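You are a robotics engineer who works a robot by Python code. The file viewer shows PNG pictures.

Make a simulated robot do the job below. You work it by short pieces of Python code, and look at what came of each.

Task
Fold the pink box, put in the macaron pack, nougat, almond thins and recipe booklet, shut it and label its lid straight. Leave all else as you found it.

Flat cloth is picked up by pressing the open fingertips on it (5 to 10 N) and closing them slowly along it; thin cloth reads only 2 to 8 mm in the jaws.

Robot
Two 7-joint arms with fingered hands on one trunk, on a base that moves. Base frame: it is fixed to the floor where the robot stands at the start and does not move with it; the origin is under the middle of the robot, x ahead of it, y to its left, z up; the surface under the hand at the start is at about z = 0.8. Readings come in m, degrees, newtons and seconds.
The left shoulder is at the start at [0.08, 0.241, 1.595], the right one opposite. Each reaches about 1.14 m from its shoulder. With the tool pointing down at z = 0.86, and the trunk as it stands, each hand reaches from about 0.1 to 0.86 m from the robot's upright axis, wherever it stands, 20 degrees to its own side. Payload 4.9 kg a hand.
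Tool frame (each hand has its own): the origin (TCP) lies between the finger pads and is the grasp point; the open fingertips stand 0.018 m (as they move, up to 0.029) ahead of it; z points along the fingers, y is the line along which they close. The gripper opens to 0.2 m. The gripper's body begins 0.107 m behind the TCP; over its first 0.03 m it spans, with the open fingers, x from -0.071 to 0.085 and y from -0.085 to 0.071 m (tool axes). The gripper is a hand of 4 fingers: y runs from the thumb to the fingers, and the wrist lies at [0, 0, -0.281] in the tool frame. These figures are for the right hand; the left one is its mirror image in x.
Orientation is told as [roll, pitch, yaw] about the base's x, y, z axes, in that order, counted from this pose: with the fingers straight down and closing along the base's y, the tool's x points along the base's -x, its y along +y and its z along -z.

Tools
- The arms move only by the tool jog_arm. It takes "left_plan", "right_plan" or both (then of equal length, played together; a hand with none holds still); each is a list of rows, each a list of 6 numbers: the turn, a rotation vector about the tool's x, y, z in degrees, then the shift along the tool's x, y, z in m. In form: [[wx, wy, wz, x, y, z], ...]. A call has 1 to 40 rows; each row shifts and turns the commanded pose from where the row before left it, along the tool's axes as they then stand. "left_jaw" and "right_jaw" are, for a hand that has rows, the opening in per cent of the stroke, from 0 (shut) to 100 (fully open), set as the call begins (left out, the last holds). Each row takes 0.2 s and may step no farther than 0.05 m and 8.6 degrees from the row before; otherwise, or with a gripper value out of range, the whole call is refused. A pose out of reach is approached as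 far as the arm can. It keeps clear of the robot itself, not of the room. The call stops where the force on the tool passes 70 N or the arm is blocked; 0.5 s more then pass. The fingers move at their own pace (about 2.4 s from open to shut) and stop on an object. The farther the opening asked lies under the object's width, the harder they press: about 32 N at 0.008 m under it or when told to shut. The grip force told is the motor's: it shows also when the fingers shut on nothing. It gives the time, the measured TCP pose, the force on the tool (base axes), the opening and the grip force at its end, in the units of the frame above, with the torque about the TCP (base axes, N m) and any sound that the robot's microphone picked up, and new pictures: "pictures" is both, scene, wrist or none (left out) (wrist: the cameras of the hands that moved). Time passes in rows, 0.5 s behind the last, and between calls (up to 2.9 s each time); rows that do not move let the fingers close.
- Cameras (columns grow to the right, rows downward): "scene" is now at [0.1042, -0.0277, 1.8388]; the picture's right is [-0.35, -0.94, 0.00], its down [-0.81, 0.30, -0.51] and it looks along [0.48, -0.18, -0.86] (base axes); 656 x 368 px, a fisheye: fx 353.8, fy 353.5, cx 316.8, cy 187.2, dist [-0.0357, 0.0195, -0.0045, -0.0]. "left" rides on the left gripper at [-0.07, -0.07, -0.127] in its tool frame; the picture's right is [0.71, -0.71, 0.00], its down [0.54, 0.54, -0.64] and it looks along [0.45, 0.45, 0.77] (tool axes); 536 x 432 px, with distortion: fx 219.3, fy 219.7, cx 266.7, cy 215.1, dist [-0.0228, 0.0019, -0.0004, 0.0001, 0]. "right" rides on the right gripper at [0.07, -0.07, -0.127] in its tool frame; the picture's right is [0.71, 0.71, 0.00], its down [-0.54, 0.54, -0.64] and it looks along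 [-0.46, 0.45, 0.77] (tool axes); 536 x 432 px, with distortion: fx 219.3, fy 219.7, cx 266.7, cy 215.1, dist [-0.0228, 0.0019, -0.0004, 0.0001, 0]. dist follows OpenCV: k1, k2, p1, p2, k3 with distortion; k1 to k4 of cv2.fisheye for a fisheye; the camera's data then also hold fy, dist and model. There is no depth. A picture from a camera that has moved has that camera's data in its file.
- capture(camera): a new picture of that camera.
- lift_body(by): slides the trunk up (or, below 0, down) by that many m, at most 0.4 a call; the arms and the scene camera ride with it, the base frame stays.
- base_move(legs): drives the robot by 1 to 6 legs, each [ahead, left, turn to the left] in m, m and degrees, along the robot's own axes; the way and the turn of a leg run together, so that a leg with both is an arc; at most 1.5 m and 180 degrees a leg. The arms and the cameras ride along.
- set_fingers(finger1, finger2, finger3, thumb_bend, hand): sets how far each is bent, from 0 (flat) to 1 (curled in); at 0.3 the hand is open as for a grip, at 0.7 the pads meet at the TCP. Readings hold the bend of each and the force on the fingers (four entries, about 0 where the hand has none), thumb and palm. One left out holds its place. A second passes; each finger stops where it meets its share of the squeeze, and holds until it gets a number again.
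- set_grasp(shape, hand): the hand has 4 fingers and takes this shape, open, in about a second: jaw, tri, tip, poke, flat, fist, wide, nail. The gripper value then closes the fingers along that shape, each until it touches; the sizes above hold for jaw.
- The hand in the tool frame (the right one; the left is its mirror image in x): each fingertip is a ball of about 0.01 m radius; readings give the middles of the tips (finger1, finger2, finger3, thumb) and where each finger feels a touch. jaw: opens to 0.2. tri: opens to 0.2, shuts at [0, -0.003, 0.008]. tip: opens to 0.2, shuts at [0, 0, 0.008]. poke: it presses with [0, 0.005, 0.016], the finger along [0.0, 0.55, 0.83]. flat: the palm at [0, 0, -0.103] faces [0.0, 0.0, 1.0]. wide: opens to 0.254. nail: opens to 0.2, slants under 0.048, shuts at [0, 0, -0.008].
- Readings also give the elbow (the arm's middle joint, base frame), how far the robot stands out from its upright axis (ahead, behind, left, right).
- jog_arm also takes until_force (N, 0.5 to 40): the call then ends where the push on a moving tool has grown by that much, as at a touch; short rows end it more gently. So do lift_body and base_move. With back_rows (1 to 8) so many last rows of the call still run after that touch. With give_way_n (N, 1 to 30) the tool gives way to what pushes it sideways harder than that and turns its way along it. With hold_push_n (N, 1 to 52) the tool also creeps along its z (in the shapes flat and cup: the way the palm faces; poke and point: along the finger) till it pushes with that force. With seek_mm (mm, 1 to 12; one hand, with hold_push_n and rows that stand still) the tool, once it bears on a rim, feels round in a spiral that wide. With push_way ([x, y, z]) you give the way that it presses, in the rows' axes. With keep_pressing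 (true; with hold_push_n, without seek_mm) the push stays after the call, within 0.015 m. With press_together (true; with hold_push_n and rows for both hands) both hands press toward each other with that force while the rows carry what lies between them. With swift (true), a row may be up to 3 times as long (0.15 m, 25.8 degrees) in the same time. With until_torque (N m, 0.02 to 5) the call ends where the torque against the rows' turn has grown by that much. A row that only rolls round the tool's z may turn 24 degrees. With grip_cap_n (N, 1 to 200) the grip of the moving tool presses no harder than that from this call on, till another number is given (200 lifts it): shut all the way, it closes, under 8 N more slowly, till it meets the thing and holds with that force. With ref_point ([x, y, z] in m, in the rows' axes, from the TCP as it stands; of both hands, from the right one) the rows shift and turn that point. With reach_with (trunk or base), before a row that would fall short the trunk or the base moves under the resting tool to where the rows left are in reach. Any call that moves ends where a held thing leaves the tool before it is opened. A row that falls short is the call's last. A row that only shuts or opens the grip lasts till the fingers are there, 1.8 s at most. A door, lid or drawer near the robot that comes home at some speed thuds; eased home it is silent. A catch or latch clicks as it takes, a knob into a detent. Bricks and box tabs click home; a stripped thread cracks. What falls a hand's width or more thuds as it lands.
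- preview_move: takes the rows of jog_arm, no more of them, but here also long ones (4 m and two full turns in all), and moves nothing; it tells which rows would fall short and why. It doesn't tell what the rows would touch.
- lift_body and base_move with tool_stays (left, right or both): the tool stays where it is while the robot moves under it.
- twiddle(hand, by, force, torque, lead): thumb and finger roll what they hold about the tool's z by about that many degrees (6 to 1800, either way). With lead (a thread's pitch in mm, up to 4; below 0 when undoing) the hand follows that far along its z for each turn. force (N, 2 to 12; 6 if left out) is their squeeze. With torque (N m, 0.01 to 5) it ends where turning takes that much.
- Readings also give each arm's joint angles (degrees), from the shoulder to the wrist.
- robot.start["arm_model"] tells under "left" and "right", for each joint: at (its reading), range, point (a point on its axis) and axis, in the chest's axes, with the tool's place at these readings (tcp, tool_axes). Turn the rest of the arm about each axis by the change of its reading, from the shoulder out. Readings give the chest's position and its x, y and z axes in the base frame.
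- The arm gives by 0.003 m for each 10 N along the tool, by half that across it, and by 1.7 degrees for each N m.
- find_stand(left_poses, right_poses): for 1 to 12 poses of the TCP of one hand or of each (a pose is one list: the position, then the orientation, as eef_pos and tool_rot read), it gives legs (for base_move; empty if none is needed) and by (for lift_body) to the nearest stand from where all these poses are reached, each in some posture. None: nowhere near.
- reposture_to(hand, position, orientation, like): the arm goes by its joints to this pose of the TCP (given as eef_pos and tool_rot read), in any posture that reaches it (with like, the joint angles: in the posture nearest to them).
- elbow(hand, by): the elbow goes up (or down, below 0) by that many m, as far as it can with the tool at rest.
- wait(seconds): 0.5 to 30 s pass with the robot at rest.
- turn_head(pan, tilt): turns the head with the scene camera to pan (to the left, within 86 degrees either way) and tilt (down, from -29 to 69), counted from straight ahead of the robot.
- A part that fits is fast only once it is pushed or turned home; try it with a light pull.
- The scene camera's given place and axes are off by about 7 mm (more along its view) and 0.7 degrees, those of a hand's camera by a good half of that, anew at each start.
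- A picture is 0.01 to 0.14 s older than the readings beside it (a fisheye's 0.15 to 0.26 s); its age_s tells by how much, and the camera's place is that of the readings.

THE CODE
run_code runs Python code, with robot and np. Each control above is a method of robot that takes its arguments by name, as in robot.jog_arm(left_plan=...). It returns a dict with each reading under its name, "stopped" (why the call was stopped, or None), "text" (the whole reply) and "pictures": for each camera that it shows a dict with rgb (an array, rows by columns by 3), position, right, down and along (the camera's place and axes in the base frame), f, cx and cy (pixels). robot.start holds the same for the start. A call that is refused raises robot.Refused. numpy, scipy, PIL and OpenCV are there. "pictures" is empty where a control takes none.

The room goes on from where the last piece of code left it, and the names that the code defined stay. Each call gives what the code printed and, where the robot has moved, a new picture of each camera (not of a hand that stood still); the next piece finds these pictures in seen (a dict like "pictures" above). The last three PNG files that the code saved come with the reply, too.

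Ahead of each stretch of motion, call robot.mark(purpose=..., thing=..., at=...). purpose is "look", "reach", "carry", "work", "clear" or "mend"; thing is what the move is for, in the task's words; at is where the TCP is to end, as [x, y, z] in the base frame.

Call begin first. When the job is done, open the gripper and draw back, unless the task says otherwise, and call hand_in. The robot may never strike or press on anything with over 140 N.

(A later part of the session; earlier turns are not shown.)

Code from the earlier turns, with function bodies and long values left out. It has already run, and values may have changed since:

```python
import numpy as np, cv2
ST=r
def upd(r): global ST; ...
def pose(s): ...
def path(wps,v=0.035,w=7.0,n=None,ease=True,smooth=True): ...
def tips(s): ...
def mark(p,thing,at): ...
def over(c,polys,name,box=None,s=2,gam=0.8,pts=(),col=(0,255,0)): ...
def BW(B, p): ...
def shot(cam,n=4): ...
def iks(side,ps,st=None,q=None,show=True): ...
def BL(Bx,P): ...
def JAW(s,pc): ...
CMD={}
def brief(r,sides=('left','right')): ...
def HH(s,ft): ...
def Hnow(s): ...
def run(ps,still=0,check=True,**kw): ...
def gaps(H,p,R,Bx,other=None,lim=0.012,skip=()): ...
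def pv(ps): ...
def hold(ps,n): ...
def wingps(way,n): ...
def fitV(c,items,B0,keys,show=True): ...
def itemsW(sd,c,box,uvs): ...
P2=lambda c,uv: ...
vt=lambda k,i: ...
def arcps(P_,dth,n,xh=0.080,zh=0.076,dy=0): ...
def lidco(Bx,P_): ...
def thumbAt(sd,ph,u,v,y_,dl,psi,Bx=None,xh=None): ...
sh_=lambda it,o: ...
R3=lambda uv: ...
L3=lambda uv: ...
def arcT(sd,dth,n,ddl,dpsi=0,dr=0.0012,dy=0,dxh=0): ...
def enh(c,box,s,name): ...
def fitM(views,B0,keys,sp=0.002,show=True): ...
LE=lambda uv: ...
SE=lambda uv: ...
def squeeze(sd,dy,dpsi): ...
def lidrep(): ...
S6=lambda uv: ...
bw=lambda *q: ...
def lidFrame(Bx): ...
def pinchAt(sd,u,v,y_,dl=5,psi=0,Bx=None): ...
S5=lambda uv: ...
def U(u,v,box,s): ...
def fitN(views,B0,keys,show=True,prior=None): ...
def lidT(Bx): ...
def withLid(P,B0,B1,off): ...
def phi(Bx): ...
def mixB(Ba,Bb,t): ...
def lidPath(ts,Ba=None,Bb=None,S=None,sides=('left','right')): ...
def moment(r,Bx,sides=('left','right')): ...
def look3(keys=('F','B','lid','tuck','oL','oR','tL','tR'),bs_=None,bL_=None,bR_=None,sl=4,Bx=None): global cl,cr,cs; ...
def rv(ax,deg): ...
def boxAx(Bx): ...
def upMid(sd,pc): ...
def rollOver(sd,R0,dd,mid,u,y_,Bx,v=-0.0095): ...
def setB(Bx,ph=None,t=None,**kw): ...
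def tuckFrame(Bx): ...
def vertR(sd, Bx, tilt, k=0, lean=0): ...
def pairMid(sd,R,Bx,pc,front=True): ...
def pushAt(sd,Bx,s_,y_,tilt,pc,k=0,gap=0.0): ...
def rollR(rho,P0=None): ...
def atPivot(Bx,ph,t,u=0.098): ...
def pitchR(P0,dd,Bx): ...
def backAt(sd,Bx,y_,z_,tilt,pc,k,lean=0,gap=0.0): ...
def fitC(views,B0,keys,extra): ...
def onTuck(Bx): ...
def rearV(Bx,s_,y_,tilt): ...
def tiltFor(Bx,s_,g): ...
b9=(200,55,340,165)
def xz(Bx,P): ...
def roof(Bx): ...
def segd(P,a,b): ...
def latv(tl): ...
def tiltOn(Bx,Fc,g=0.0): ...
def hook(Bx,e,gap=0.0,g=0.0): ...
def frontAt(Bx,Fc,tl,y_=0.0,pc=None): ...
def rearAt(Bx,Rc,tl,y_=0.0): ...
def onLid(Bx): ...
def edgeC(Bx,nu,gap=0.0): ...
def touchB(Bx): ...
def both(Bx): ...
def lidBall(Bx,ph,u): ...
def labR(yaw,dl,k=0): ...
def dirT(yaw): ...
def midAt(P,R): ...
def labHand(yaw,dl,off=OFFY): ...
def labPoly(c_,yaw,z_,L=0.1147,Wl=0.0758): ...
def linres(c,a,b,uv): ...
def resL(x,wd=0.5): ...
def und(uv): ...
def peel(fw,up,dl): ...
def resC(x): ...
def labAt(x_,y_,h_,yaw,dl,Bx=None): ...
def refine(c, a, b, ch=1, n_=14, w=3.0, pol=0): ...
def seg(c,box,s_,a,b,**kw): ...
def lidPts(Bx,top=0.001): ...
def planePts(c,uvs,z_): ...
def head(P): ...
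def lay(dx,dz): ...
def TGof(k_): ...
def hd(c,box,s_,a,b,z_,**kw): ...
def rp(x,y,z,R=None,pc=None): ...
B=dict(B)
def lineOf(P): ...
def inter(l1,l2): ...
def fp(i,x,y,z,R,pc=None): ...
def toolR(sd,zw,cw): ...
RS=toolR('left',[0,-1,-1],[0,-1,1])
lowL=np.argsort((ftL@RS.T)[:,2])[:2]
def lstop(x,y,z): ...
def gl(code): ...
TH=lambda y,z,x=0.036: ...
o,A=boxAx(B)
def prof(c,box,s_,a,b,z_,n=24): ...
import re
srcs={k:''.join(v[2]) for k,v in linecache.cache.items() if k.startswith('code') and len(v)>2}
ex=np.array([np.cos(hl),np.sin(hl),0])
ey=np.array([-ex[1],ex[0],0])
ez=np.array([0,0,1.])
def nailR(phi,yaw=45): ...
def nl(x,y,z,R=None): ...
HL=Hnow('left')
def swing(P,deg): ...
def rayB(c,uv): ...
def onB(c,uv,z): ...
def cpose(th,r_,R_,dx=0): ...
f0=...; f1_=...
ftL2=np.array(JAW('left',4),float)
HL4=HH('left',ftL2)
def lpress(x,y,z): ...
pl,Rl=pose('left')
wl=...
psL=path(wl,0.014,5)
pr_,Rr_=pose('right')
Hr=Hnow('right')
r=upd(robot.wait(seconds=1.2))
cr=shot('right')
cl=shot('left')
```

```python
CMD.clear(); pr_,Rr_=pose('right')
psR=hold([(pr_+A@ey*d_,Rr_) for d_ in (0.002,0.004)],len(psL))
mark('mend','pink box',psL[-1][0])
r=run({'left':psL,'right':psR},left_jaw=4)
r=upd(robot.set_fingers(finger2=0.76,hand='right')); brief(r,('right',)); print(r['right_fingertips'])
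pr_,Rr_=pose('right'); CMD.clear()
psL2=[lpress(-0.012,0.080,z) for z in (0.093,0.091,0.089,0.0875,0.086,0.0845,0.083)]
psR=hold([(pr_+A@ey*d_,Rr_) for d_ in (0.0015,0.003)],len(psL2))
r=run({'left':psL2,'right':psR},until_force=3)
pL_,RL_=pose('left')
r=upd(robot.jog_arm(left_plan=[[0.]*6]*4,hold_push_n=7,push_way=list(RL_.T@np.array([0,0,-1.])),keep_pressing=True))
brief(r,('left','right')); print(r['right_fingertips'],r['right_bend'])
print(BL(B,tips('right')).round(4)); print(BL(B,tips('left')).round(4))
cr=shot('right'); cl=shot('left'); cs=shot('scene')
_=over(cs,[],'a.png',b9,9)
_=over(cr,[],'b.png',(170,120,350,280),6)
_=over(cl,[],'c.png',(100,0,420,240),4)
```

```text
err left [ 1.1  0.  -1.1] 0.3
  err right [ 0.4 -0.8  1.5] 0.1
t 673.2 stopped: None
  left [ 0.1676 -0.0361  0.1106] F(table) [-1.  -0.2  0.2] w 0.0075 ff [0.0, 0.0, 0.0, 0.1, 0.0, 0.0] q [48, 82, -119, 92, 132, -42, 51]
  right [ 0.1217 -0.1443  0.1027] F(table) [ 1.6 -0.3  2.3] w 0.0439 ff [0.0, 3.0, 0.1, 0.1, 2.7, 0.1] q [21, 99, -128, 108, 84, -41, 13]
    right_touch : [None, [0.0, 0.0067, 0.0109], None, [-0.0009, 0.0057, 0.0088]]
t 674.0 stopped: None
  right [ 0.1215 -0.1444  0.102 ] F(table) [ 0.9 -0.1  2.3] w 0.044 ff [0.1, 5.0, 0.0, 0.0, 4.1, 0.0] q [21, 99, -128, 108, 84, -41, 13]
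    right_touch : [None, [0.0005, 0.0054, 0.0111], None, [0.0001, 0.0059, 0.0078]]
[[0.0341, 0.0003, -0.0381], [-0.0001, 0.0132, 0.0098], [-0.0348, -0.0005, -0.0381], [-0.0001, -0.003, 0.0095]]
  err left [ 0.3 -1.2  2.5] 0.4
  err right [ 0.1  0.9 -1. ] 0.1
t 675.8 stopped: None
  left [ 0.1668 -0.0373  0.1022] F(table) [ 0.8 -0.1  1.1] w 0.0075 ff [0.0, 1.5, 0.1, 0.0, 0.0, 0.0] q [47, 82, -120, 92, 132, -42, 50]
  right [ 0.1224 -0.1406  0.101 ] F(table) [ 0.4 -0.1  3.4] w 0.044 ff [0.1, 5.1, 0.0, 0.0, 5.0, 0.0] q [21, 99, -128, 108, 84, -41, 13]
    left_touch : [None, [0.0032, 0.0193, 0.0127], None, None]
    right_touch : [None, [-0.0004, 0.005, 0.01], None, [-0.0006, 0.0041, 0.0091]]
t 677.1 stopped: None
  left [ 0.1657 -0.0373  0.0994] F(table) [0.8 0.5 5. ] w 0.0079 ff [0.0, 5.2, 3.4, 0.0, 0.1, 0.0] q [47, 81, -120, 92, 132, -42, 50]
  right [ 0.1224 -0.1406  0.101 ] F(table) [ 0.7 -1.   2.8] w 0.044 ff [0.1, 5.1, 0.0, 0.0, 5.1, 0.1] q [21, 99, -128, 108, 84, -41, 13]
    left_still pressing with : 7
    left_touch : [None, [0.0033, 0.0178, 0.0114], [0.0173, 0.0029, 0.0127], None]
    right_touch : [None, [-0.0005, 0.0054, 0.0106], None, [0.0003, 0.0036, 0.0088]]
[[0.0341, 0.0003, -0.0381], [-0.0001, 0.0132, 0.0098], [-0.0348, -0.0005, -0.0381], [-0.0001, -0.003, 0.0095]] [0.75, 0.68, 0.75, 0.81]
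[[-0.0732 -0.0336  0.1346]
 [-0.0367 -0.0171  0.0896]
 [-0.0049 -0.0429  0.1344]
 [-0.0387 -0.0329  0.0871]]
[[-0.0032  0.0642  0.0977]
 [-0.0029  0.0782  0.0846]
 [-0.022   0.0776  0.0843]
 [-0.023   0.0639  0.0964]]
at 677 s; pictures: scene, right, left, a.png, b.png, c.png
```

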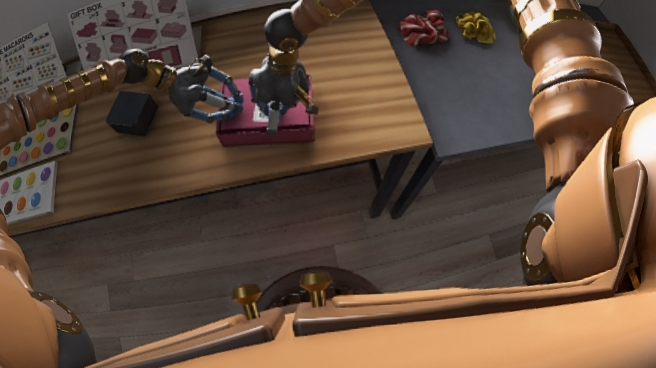

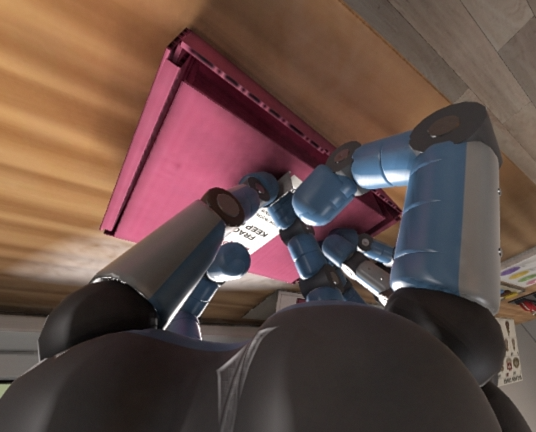

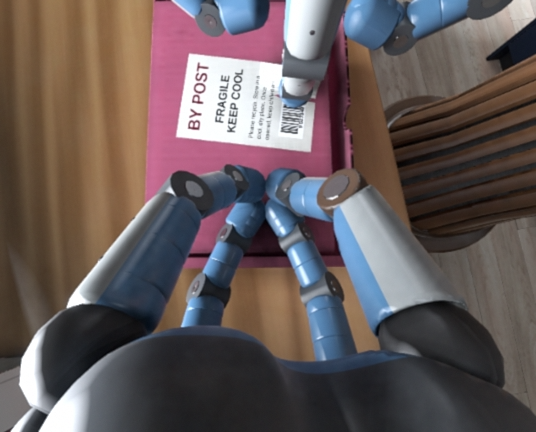

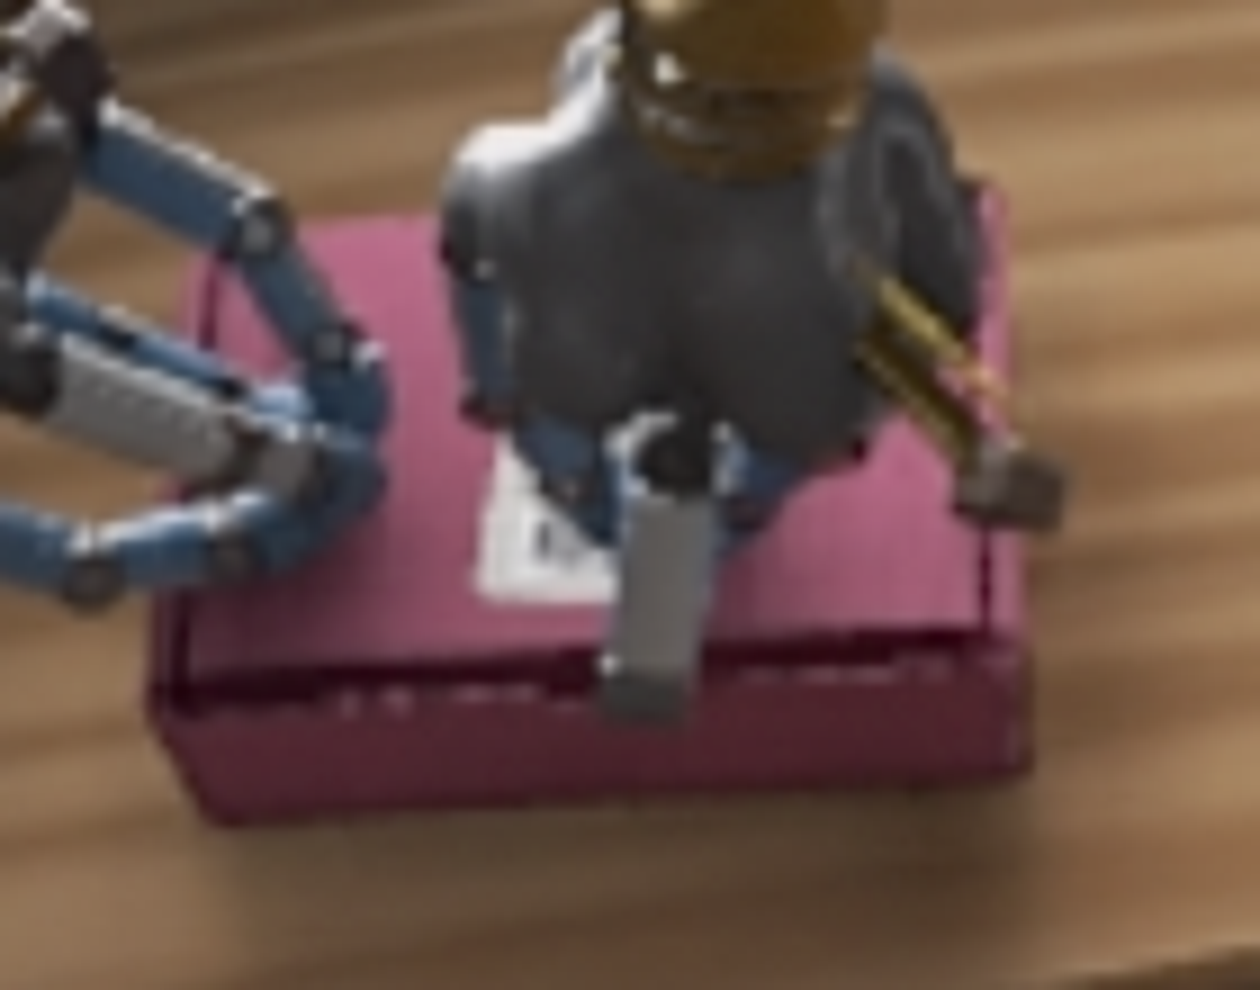

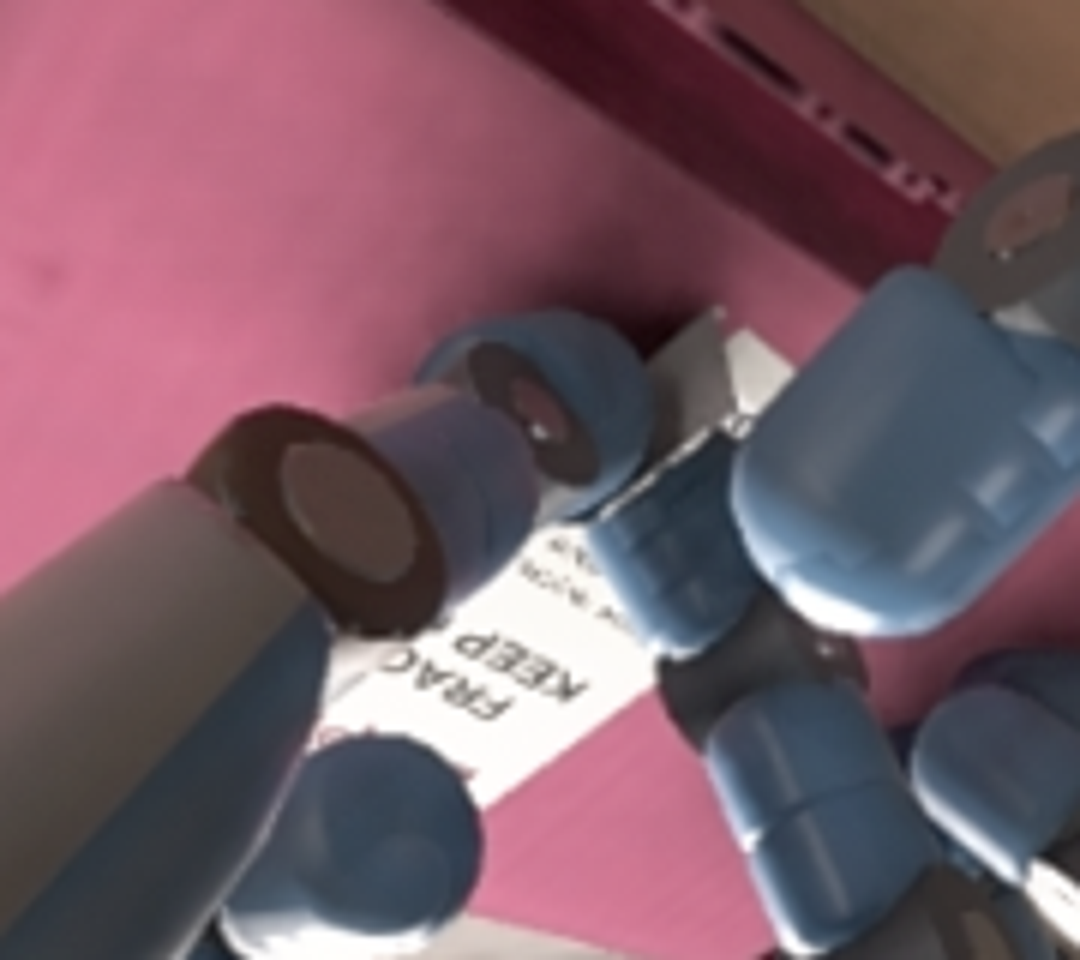

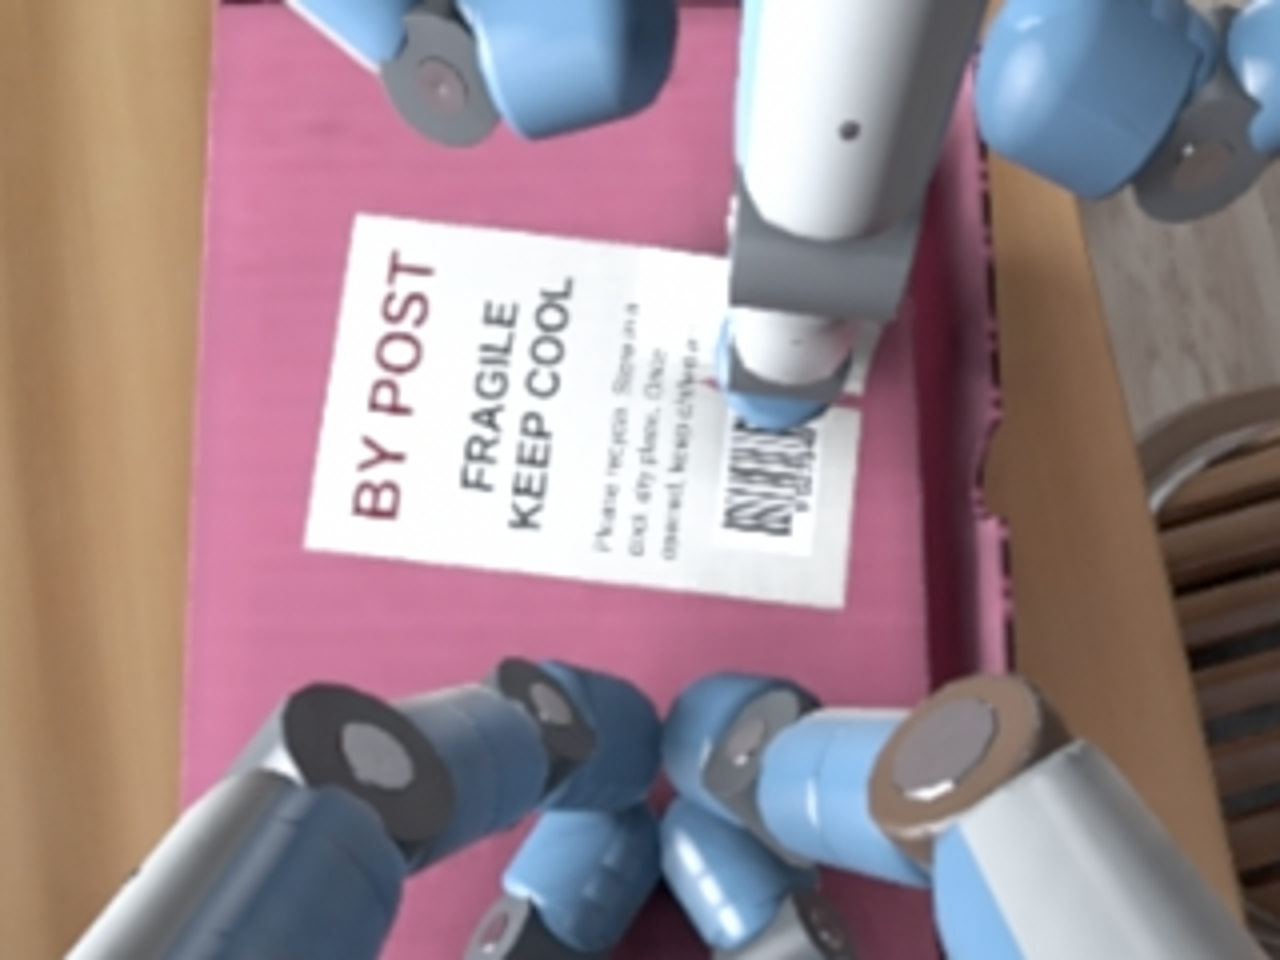

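```python
PP=np.array([0,0.005,0.0097]); CMD.pop('right',None)
pR,RR=pose('right'); pin0=BL(B,(pR+RR@PP)[None])[0]; dF=0.014; th0=83
Hp0=pin0-dF*(-np.cos(np.radians(th0))*ey+np.sin(np.radians(th0))*ez); print(pin0.round(4),Hp0.round(4))
def peelP(fw,up_,th,yaw=0,lat=0):
    t_=np.radians(th); Q=rv([0,0,1],yaw); R_=Q@nailR(93-th,0)
    P=Hp0+ex*fw+ez*up_+ey*lat+Q@(dF*(-np.cos(t_)*ey+np.sin(t_)*ez))
    return (BW(B,P).ravel()-R_@PP,R_)
st1=[(0,0.002,83),(0.0003,0.004,83),(0.0008,0.006,82),(0.0015,0.008,80),(0.0022,0.010,77),(0.003,0.012,73),(0.0037,0.014,68),(0.0045,0.016,62)]
st2=[(0.0055,0.018,55),(0.0065,0.020,48),(0.008,0.023,41),(0.0095,0.026,34),(0.011,0.030,29),(0.013,0.035,26),(0.015,0.041,25),(0.017,0.048,25),(0.018,0.057,25),(0.018,0.068,25)]
ps=[peelP(*x_) for x_ in st1]; ps2=[peelP(*x_) for x_ in st2]
Hr=Hnow('right'); Hl=Hnow('left'); pl,Rl=pose('left')
print(pv({'right':ps+ps2})); _=iks('right',ps+ps2)
print([gaps(Hr,*p_,B,(Hl,pl,Rl),0.012) for p_ in (ps+ps2)[5::2]])
mark('mend','label',ps2[-1][0])
r=run({'right':ps},until_force=8)
brief(r,('left',)); print(r['right_fingertips'])
pR,RR=pose('right'); print((BL(B,(pR+RR@PP)[None])[0]-pin0).round(4))
cr=shot('right'); cl=shot('left'); cs=shot('scene')
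_=over(cs,[],'a.png',b9,9)
_=over(cr,[],'b.png',(150,100,370,280),5)
_=over(cl,[],'c.png',(100,0,420,240),4)
```

```text
[-0.0378 -0.0251  0.0883] [-0.0376 -0.0234  0.0744]
every row is in reach
right ik [  48.   86. -135.  108.   59.   19.    7.] err 0.0001
[{'lid:th': 9}, {'lid:th': 10}, {'lid:th': 11}, {}, {}, {}, {}]
  err right [ 0.6 -1.9 -1. ] 0.3
t 679.2 stopped: None
  right [ 0.1252 -0.1511  0.1115] F(table) [ 0.5  1.1 -4.6] w 0.0454 ff [0.0, 2.8, 0.1, 0.0, 3.3, 0.0] q [36, 93, -127, 114, 66, -25, 16]
    left_still pressing with : 7
    left_touch : [None, [0.0057, 0.0207, 0.0138], [0.0197, 0.0069, 0.0146], None]
    right_touch : [None, [-0.0007, 0.0028, 0.0076], None, [0.0004, 0.0027, 0.0109]]
t 679.2 stopped: None
  left [ 0.1659 -0.0378  0.1038] F(table) [-1.4 -1.3  6.6] w 0.0078 ff [0.1, 4.7, 2.6, 0.0, 0.0, 0.0] q [47, 81, -119, 92, 132, -42, 50]
    left_still pressing with : 7
    left_touch : [None, [0.0057, 0.0207, 0.0138], [0.0197, 0.0069, 0.0146], None]
    right_touch : [None, [-0.0007, 0.0028, 0.0076], None, [0.0004, 0.0027, 0.0109]]
[[0.0341, 0.0003, -0.0381], [0.0003, 0.0112, 0.0088], [-0.0348, -0.0005, -0.0381], [-0.0001, -0.0065, 0.011]]
[ 0.0048 -0.0072  0.0134]
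at 679 s; pictures: scene, right, left, a.png, b.png, c.png
```

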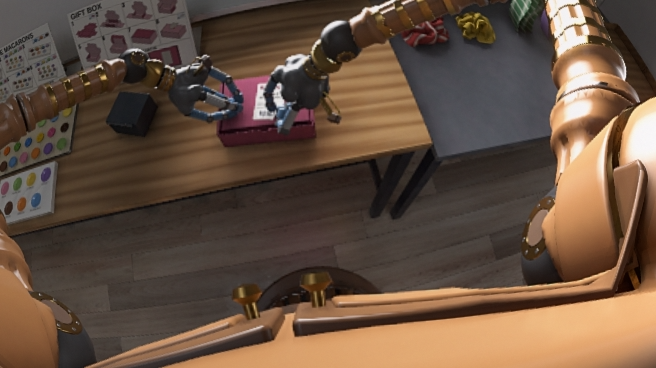

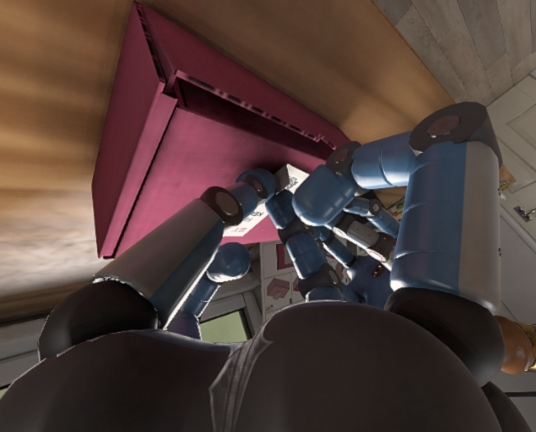

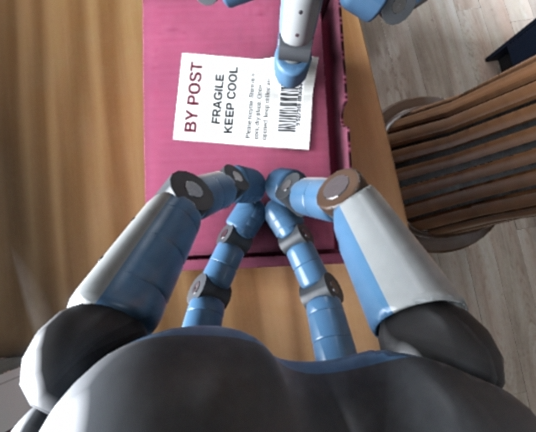

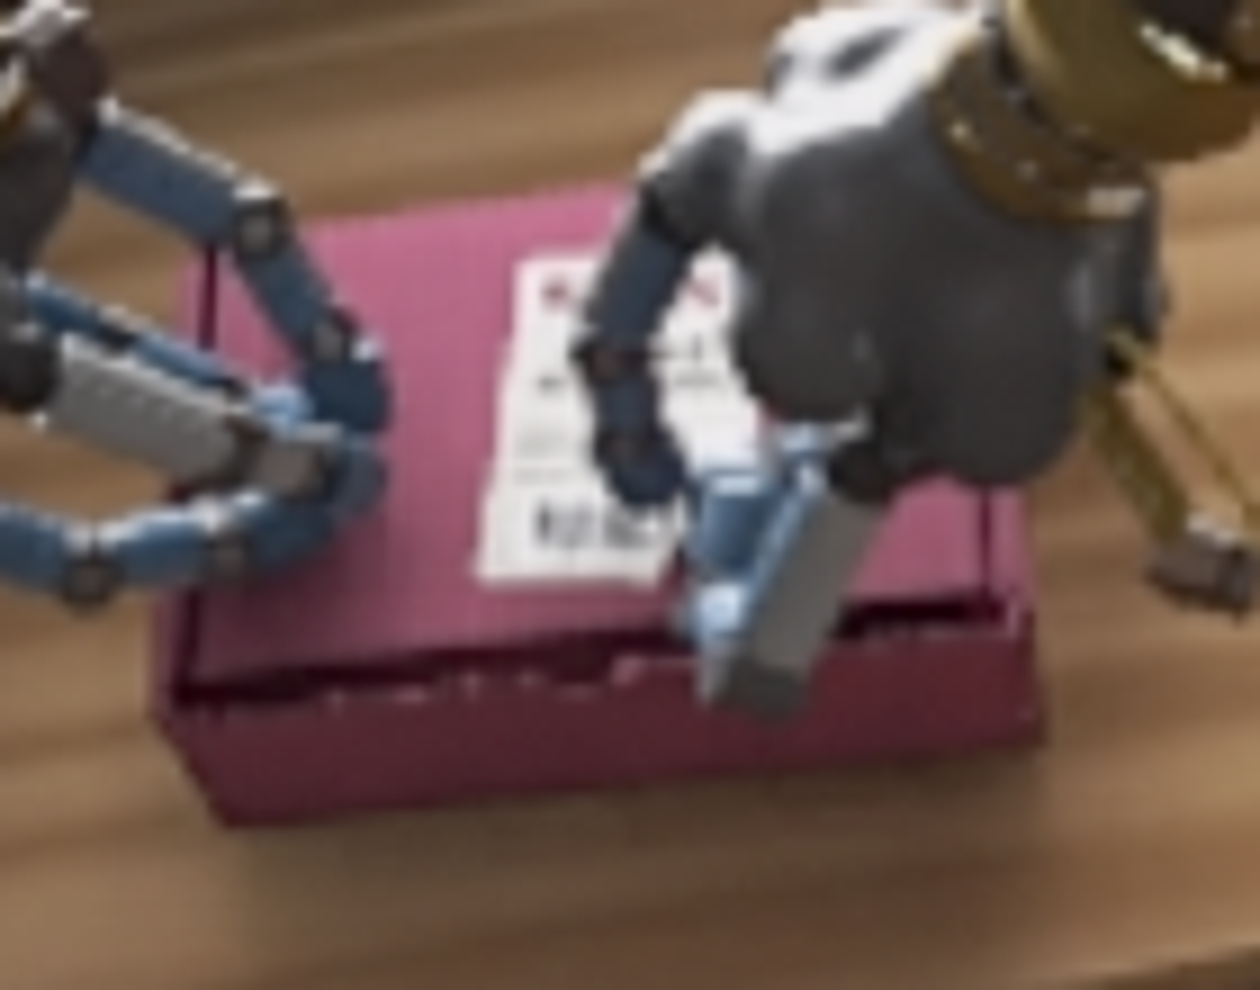

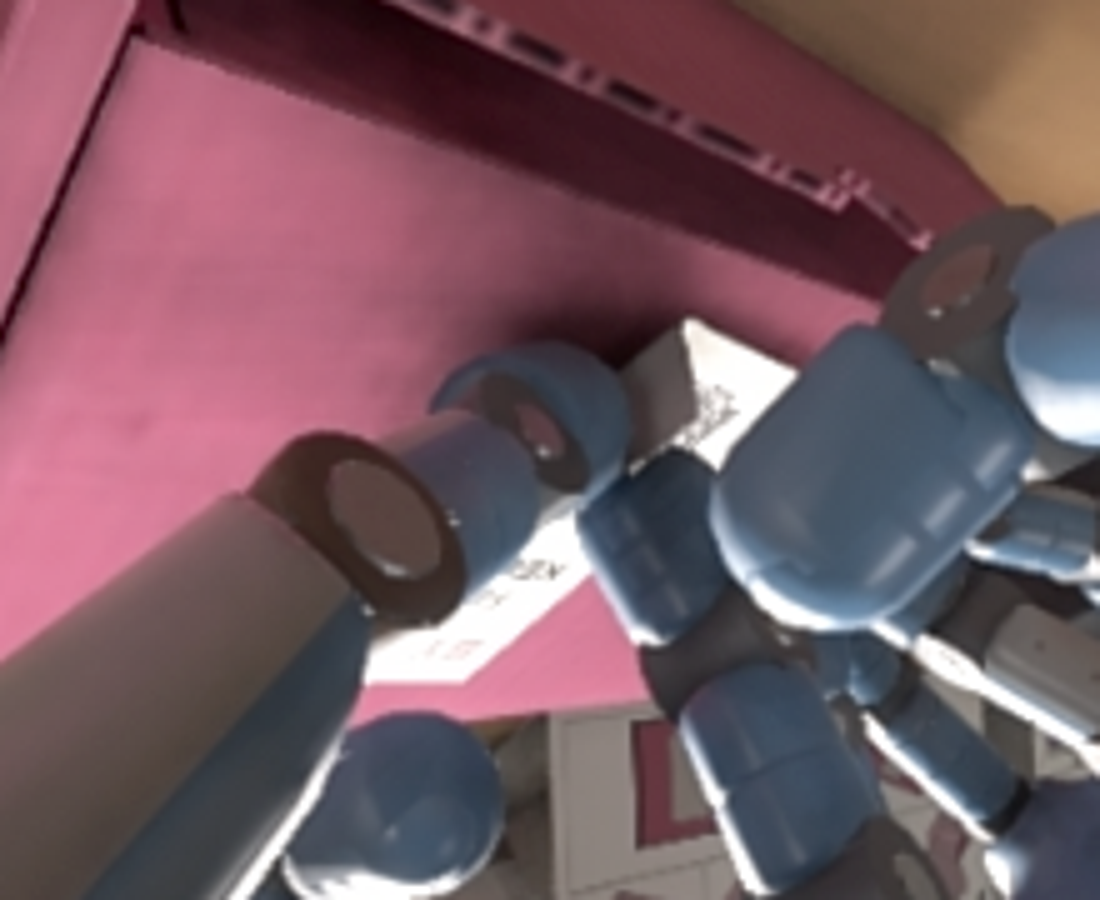

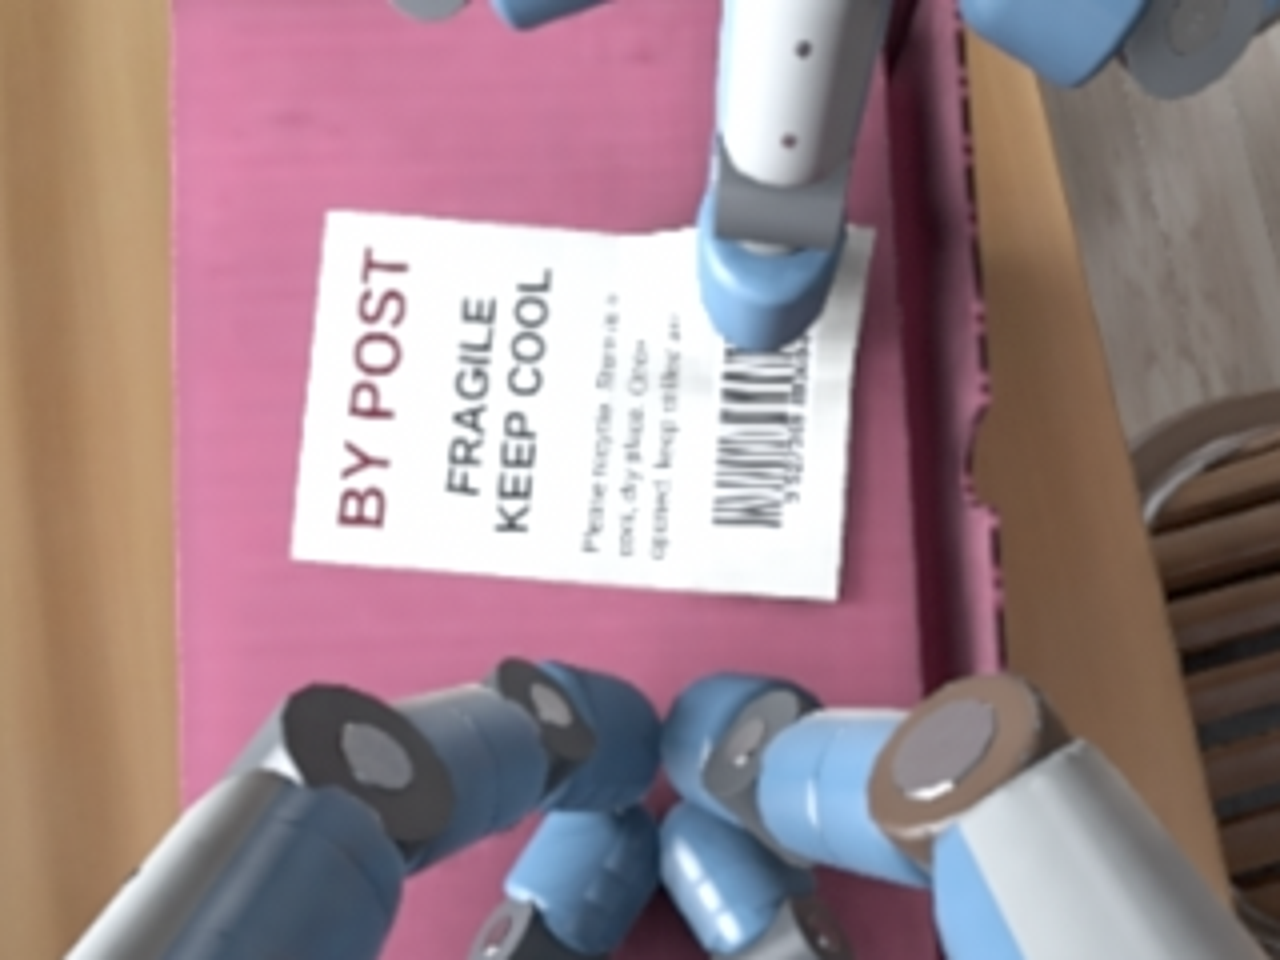

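```python
ps=[peelP(*x_) for x_ in ((0.0037,0.0135,66),(0.003,0.011,70),(0.002,0.008,73),(0.0013,0.0055,75),(0.001,0.0035,76))]
mark('mend','pink box',ps[-1][0])
r=run({'right':ps},still=1,grip_cap_n=44)
brief(r,('left',)); print(r['right_fingertips'])
r=upd(robot.set_fingers(finger2=0.84,hand='right')); brief(r,('right',)); print(r['right_fingertips'],r['right_bend'])
cr=shot('right'); cl=shot('left'); cs=shot('scene')
print(BL(B,tips('right')).round(4)); print(BL(B,tips('left')).round(4))
_=over(cs,[],'a.png',b9,9)
_=over(cr,[],'b.png',(150,100,370,280),5)
_=over(cl,[],'c.png',(100,0,420,240),4)
```

```text
err right [-0.1 -2.   1.5] 0.2
t 680.8 stopped: None
  right [ 0.1225 -0.1455  0.1048] F(table) [-2.3 -1.9  4.8] w 0.0445 ff [0.0, 5.3, 0.0, 0.1, 5.7, 0.0] q [25, 99, -128, 111, 79, -35, 15]
    left_still pressing with : 7
    left_touch : [None, [0.0058, 0.022, 0.014], [0.0219, 0.0057, 0.0143], None]
    right_touch : [None, [0.0002, 0.0037, 0.0093], None, [0.0003, 0.003, 0.011]]
t 680.8 stopped: None
  left [ 0.1657 -0.0375  0.1022] F(table) [ 0.3 -1.6  6. ] w 0.008 ff [0.0, 4.3, 0.9, 0.1, 0.0, 0.1] q [47, 82, -119, 92, 132, -42, 50]
    left_still pressing with : 7
    left_touch : [None, [0.0058, 0.022, 0.014], [0.0219, 0.0057, 0.0143], None]
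    right_touch : [None, [0.0002, 0.0037, 0.0093], None, [0.0003, 0.003, 0.011]]
[[0.0341, 0.0003, -0.0381], [0.0003, 0.0112, 0.0088], [-0.0348, -0.0005, -0.0381], [-0.0003, -0.0053, 0.0109]]
t 681.7 stopped: None
  right [ 0.1228 -0.1455  0.1044] F(table) [-1.9 -1.5  4.1] w 0.0445 ff [0.1, 7.2, 0.0, 0.1, 7.5, 0.0] q [25, 99, -128, 111, 79, -35, 15]
    left_still pressing with : 7
    left_touch : [None, [0.0051, 0.0201, 0.0142], [0.0215, 0.0051, 0.014], None]
    right_touch : [None, [-0.0001, 0.0022, 0.0087], None, [-0.0006, 0.0032, 0.0109]]
[[0.0341, 0.0003, -0.0381], [0.0002, 0.0105, 0.0082], [-0.0348, -0.0005, -0.0381], [-0.0003, -0.0053, 0.0109]] [0.75, 0.7, 0.75, 0.81]
[[-0.0728 -0.0427  0.1368]
 [-0.0361 -0.024   0.0956]
 [-0.0045 -0.0521  0.1369]
 [-0.0373 -0.0383  0.0884]]
[[-0.0018  0.0656  0.0983]
 [-0.0017  0.0785  0.0852]
 [-0.0221  0.0792  0.0853]
 [-0.022   0.0647  0.0982]]
at 682 s; pictures: scene, right, a.png, b.png, c.png
```

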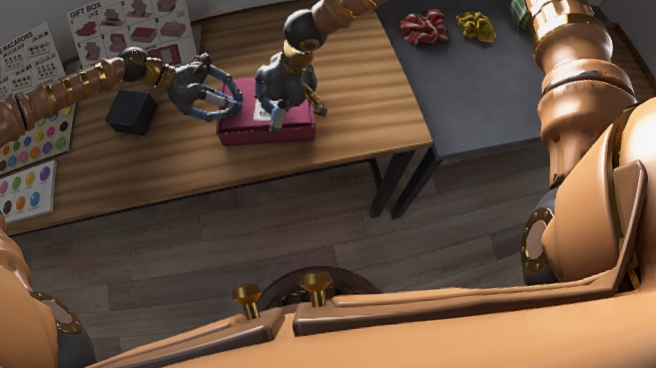

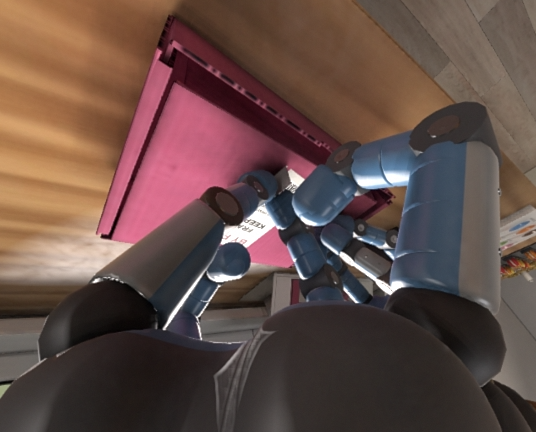

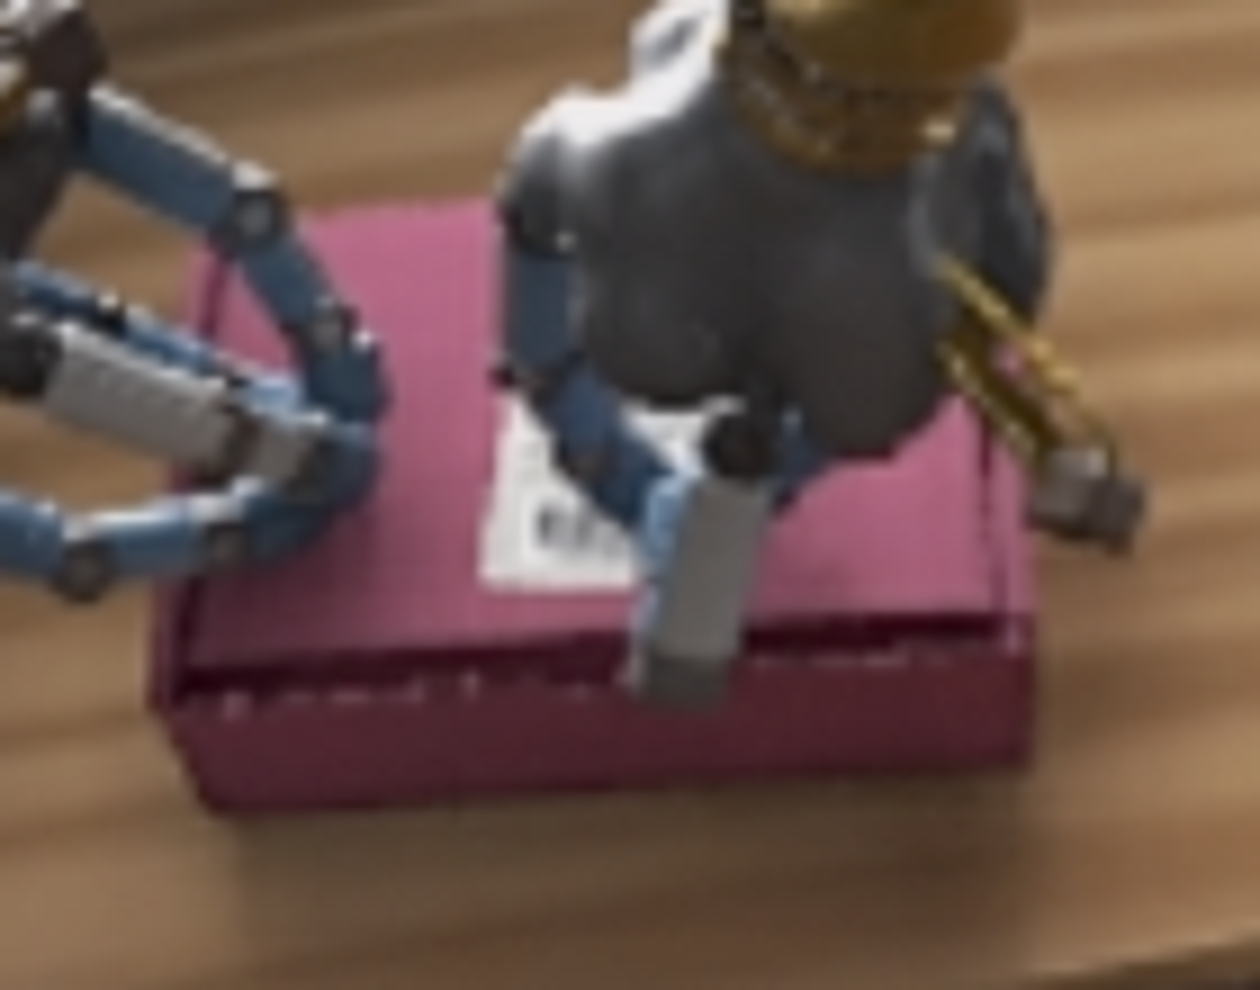

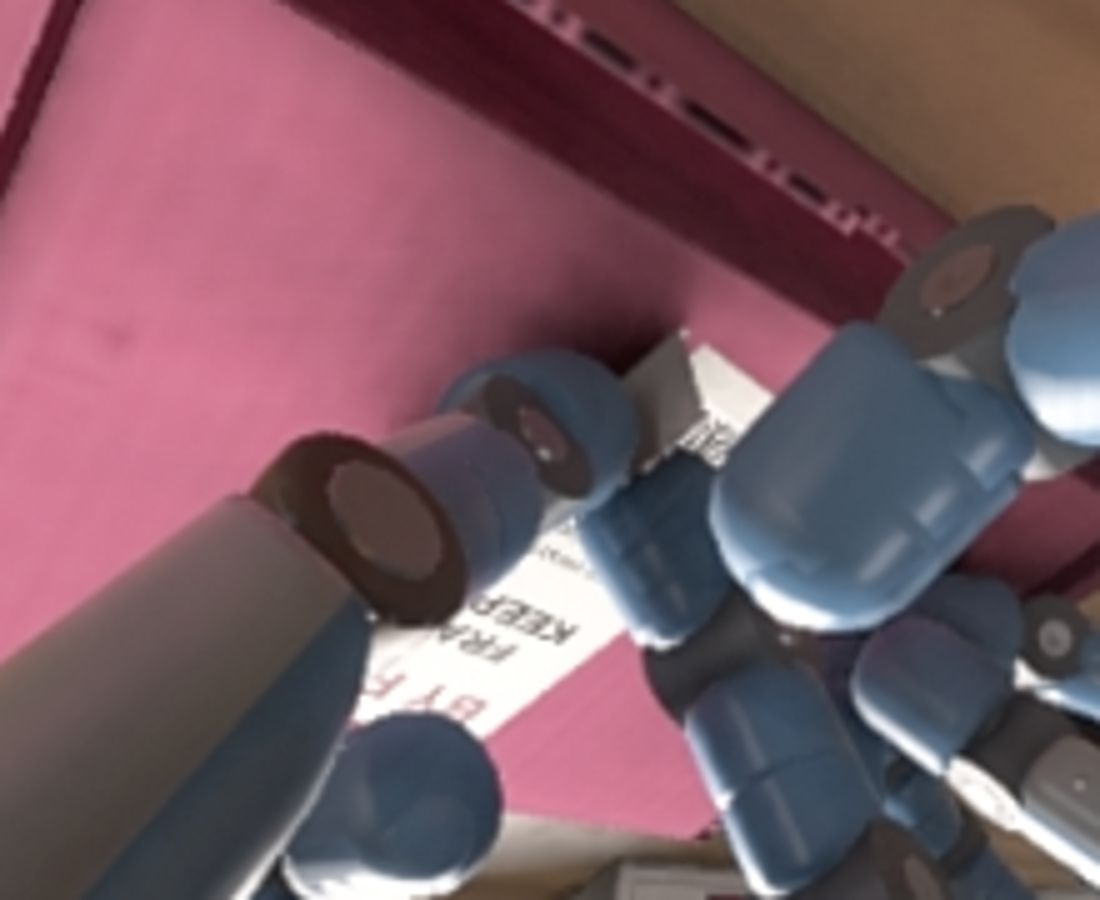

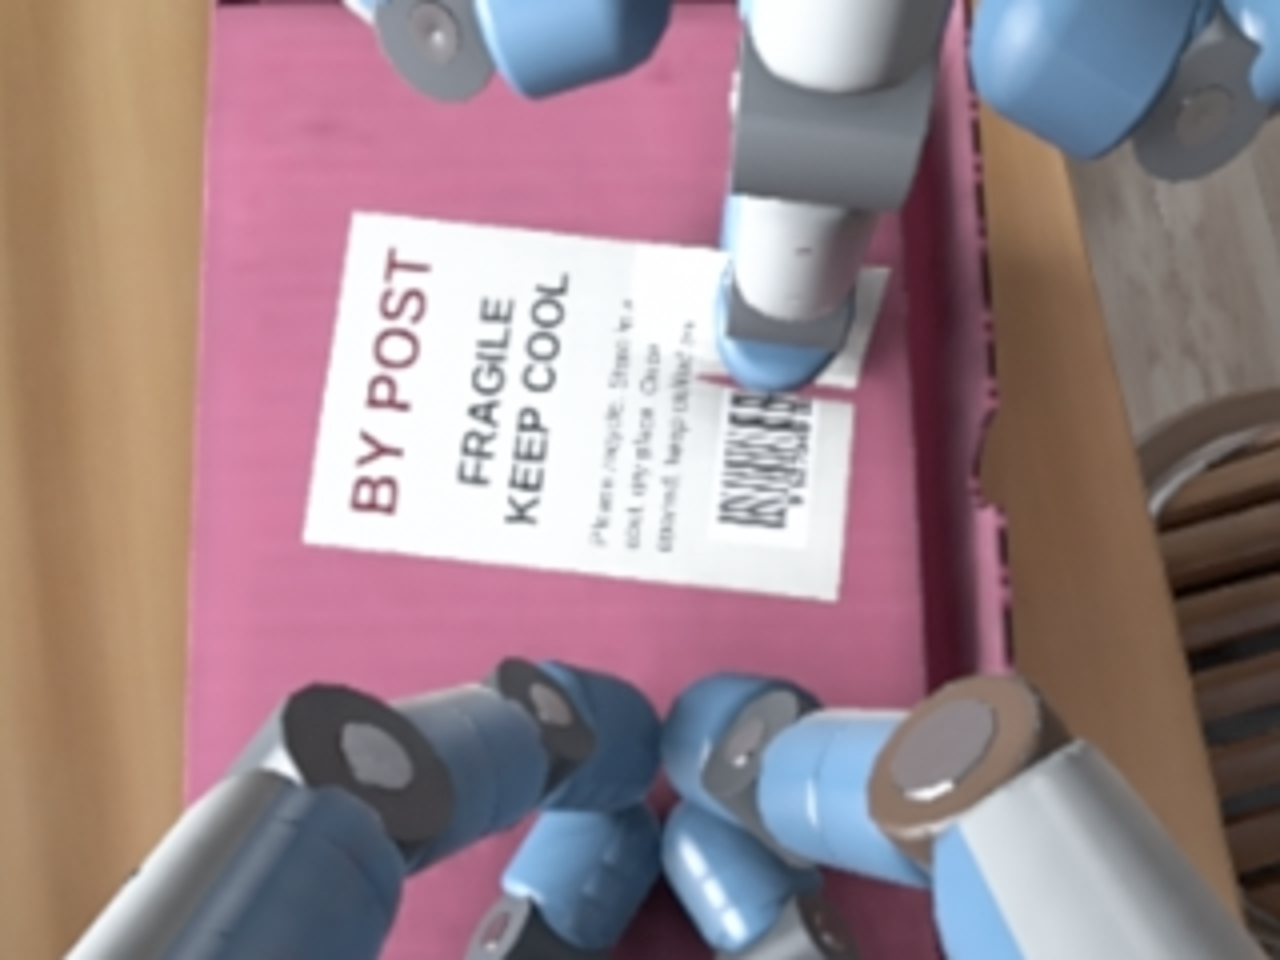

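```python
CMD.pop('left',None)
psL=[lpress(-0.012,0.078,0.090),lpress(-0.009,0.072,0.094),lpress(-0.004,0.063,0.095),lpress(-0.001,0.056,0.092),lpress(0.0,0.0545,0.088),lpress(0.0,0.0545,0.0855)]
pr_,Rr_=pose('right'); Hr=Hnow('right')
print([gaps(HL4,*a_,None,(Hr,pr_,Rr_),0.04) for a_ in psL], pv({'left':psL}))
mark('mend','pink box',psL[-1][0])
r=run({'left':psL})
pL_,RL_=pose('left')
r=upd(robot.jog_arm(left_plan=[[0.]*6]*5,hold_push_n=11,push_way=list(RL_.T@np.array([0,0,-1.]))))
brief(r,('left','right')); print(r['right_fingertips'],r['right_bend'],r['left_mean force'],r['right_mean force'])
print(BL(B,tips('right')).round(4)); print(BL(B,tips('left')).round(4))
cr=shot('right'); cl=shot('left')
_=over(cr,[],'b.png',(150,100,370,280),5)
_=over(cl,[],'c.png',(100,0,420,240),4)
```

```text
[{}, {}, {}, {}, {}, {}] every row is in reach
  err left [-0.4 -0.5 -1.6] 0.5
t 683.4 stopped: None
  left [ 0.1738 -0.0637  0.1006] F(table) [0.5 2.2 4.2] w 0.0082 ff [0.1, 3.0, 2.5, 0.1, 0.0, 0.1] q [44, 81, -118, 90, 132, -42, 52]
    left_touch : [None, [0.0015, 0.0144, 0.0127], [0.0174, 0.0043, 0.0121], None]
    right_touch : [None, [0.0006, 0.0029, 0.0073], None, [-0.0007, 0.0023, 0.0108]]
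t 684.9 stopped: None
  left [ 0.1743 -0.064   0.1004] F(table) [0.1 2.  9.5] w 0.0077 ff [0.0, 7.7, 6.0, 0.0, 0.0, 0.0] q [44, 80, -118, 90, 132, -42, 52]
  right [ 0.1229 -0.1456  0.1043] F(table) [-1.1 -1.6  3.8] w 0.0445 ff [0.1, 6.9, 0.0, 0.0, 8.0, 0.0] q [25, 99, -128, 111, 79, -35, 15]
    left_touch : [None, [0.004, 0.0167, 0.0129], [0.0185, 0.004, 0.0139], None]
    right_touch : [None, [-0.0005, 0.0024, 0.0082], None, [0.0, 0.0024, 0.0105]]
[[0.0341, 0.0003, -0.0381], [0.0, 0.0094, 0.0081], [-0.0348, -0.0005, -0.0381], [-0.0003, -0.0053, 0.0109]] [0.75, 0.7, 0.75, 0.81] [0.53, 1.98, 9.54] [-1.43, -1.35, 3.77]
[[-0.0727 -0.0428  0.1367]
 [-0.0359 -0.0253  0.0953]
 [-0.0045 -0.0522  0.1368]
 [-0.0372 -0.0385  0.0883]]
[[ 0.0095  0.0387  0.0981]
 [ 0.009   0.0529  0.0857]
 [-0.0091  0.0537  0.0846]
 [-0.0102  0.0389  0.0976]]
at 685 s; pictures: scene, left, b.png, c.png
```

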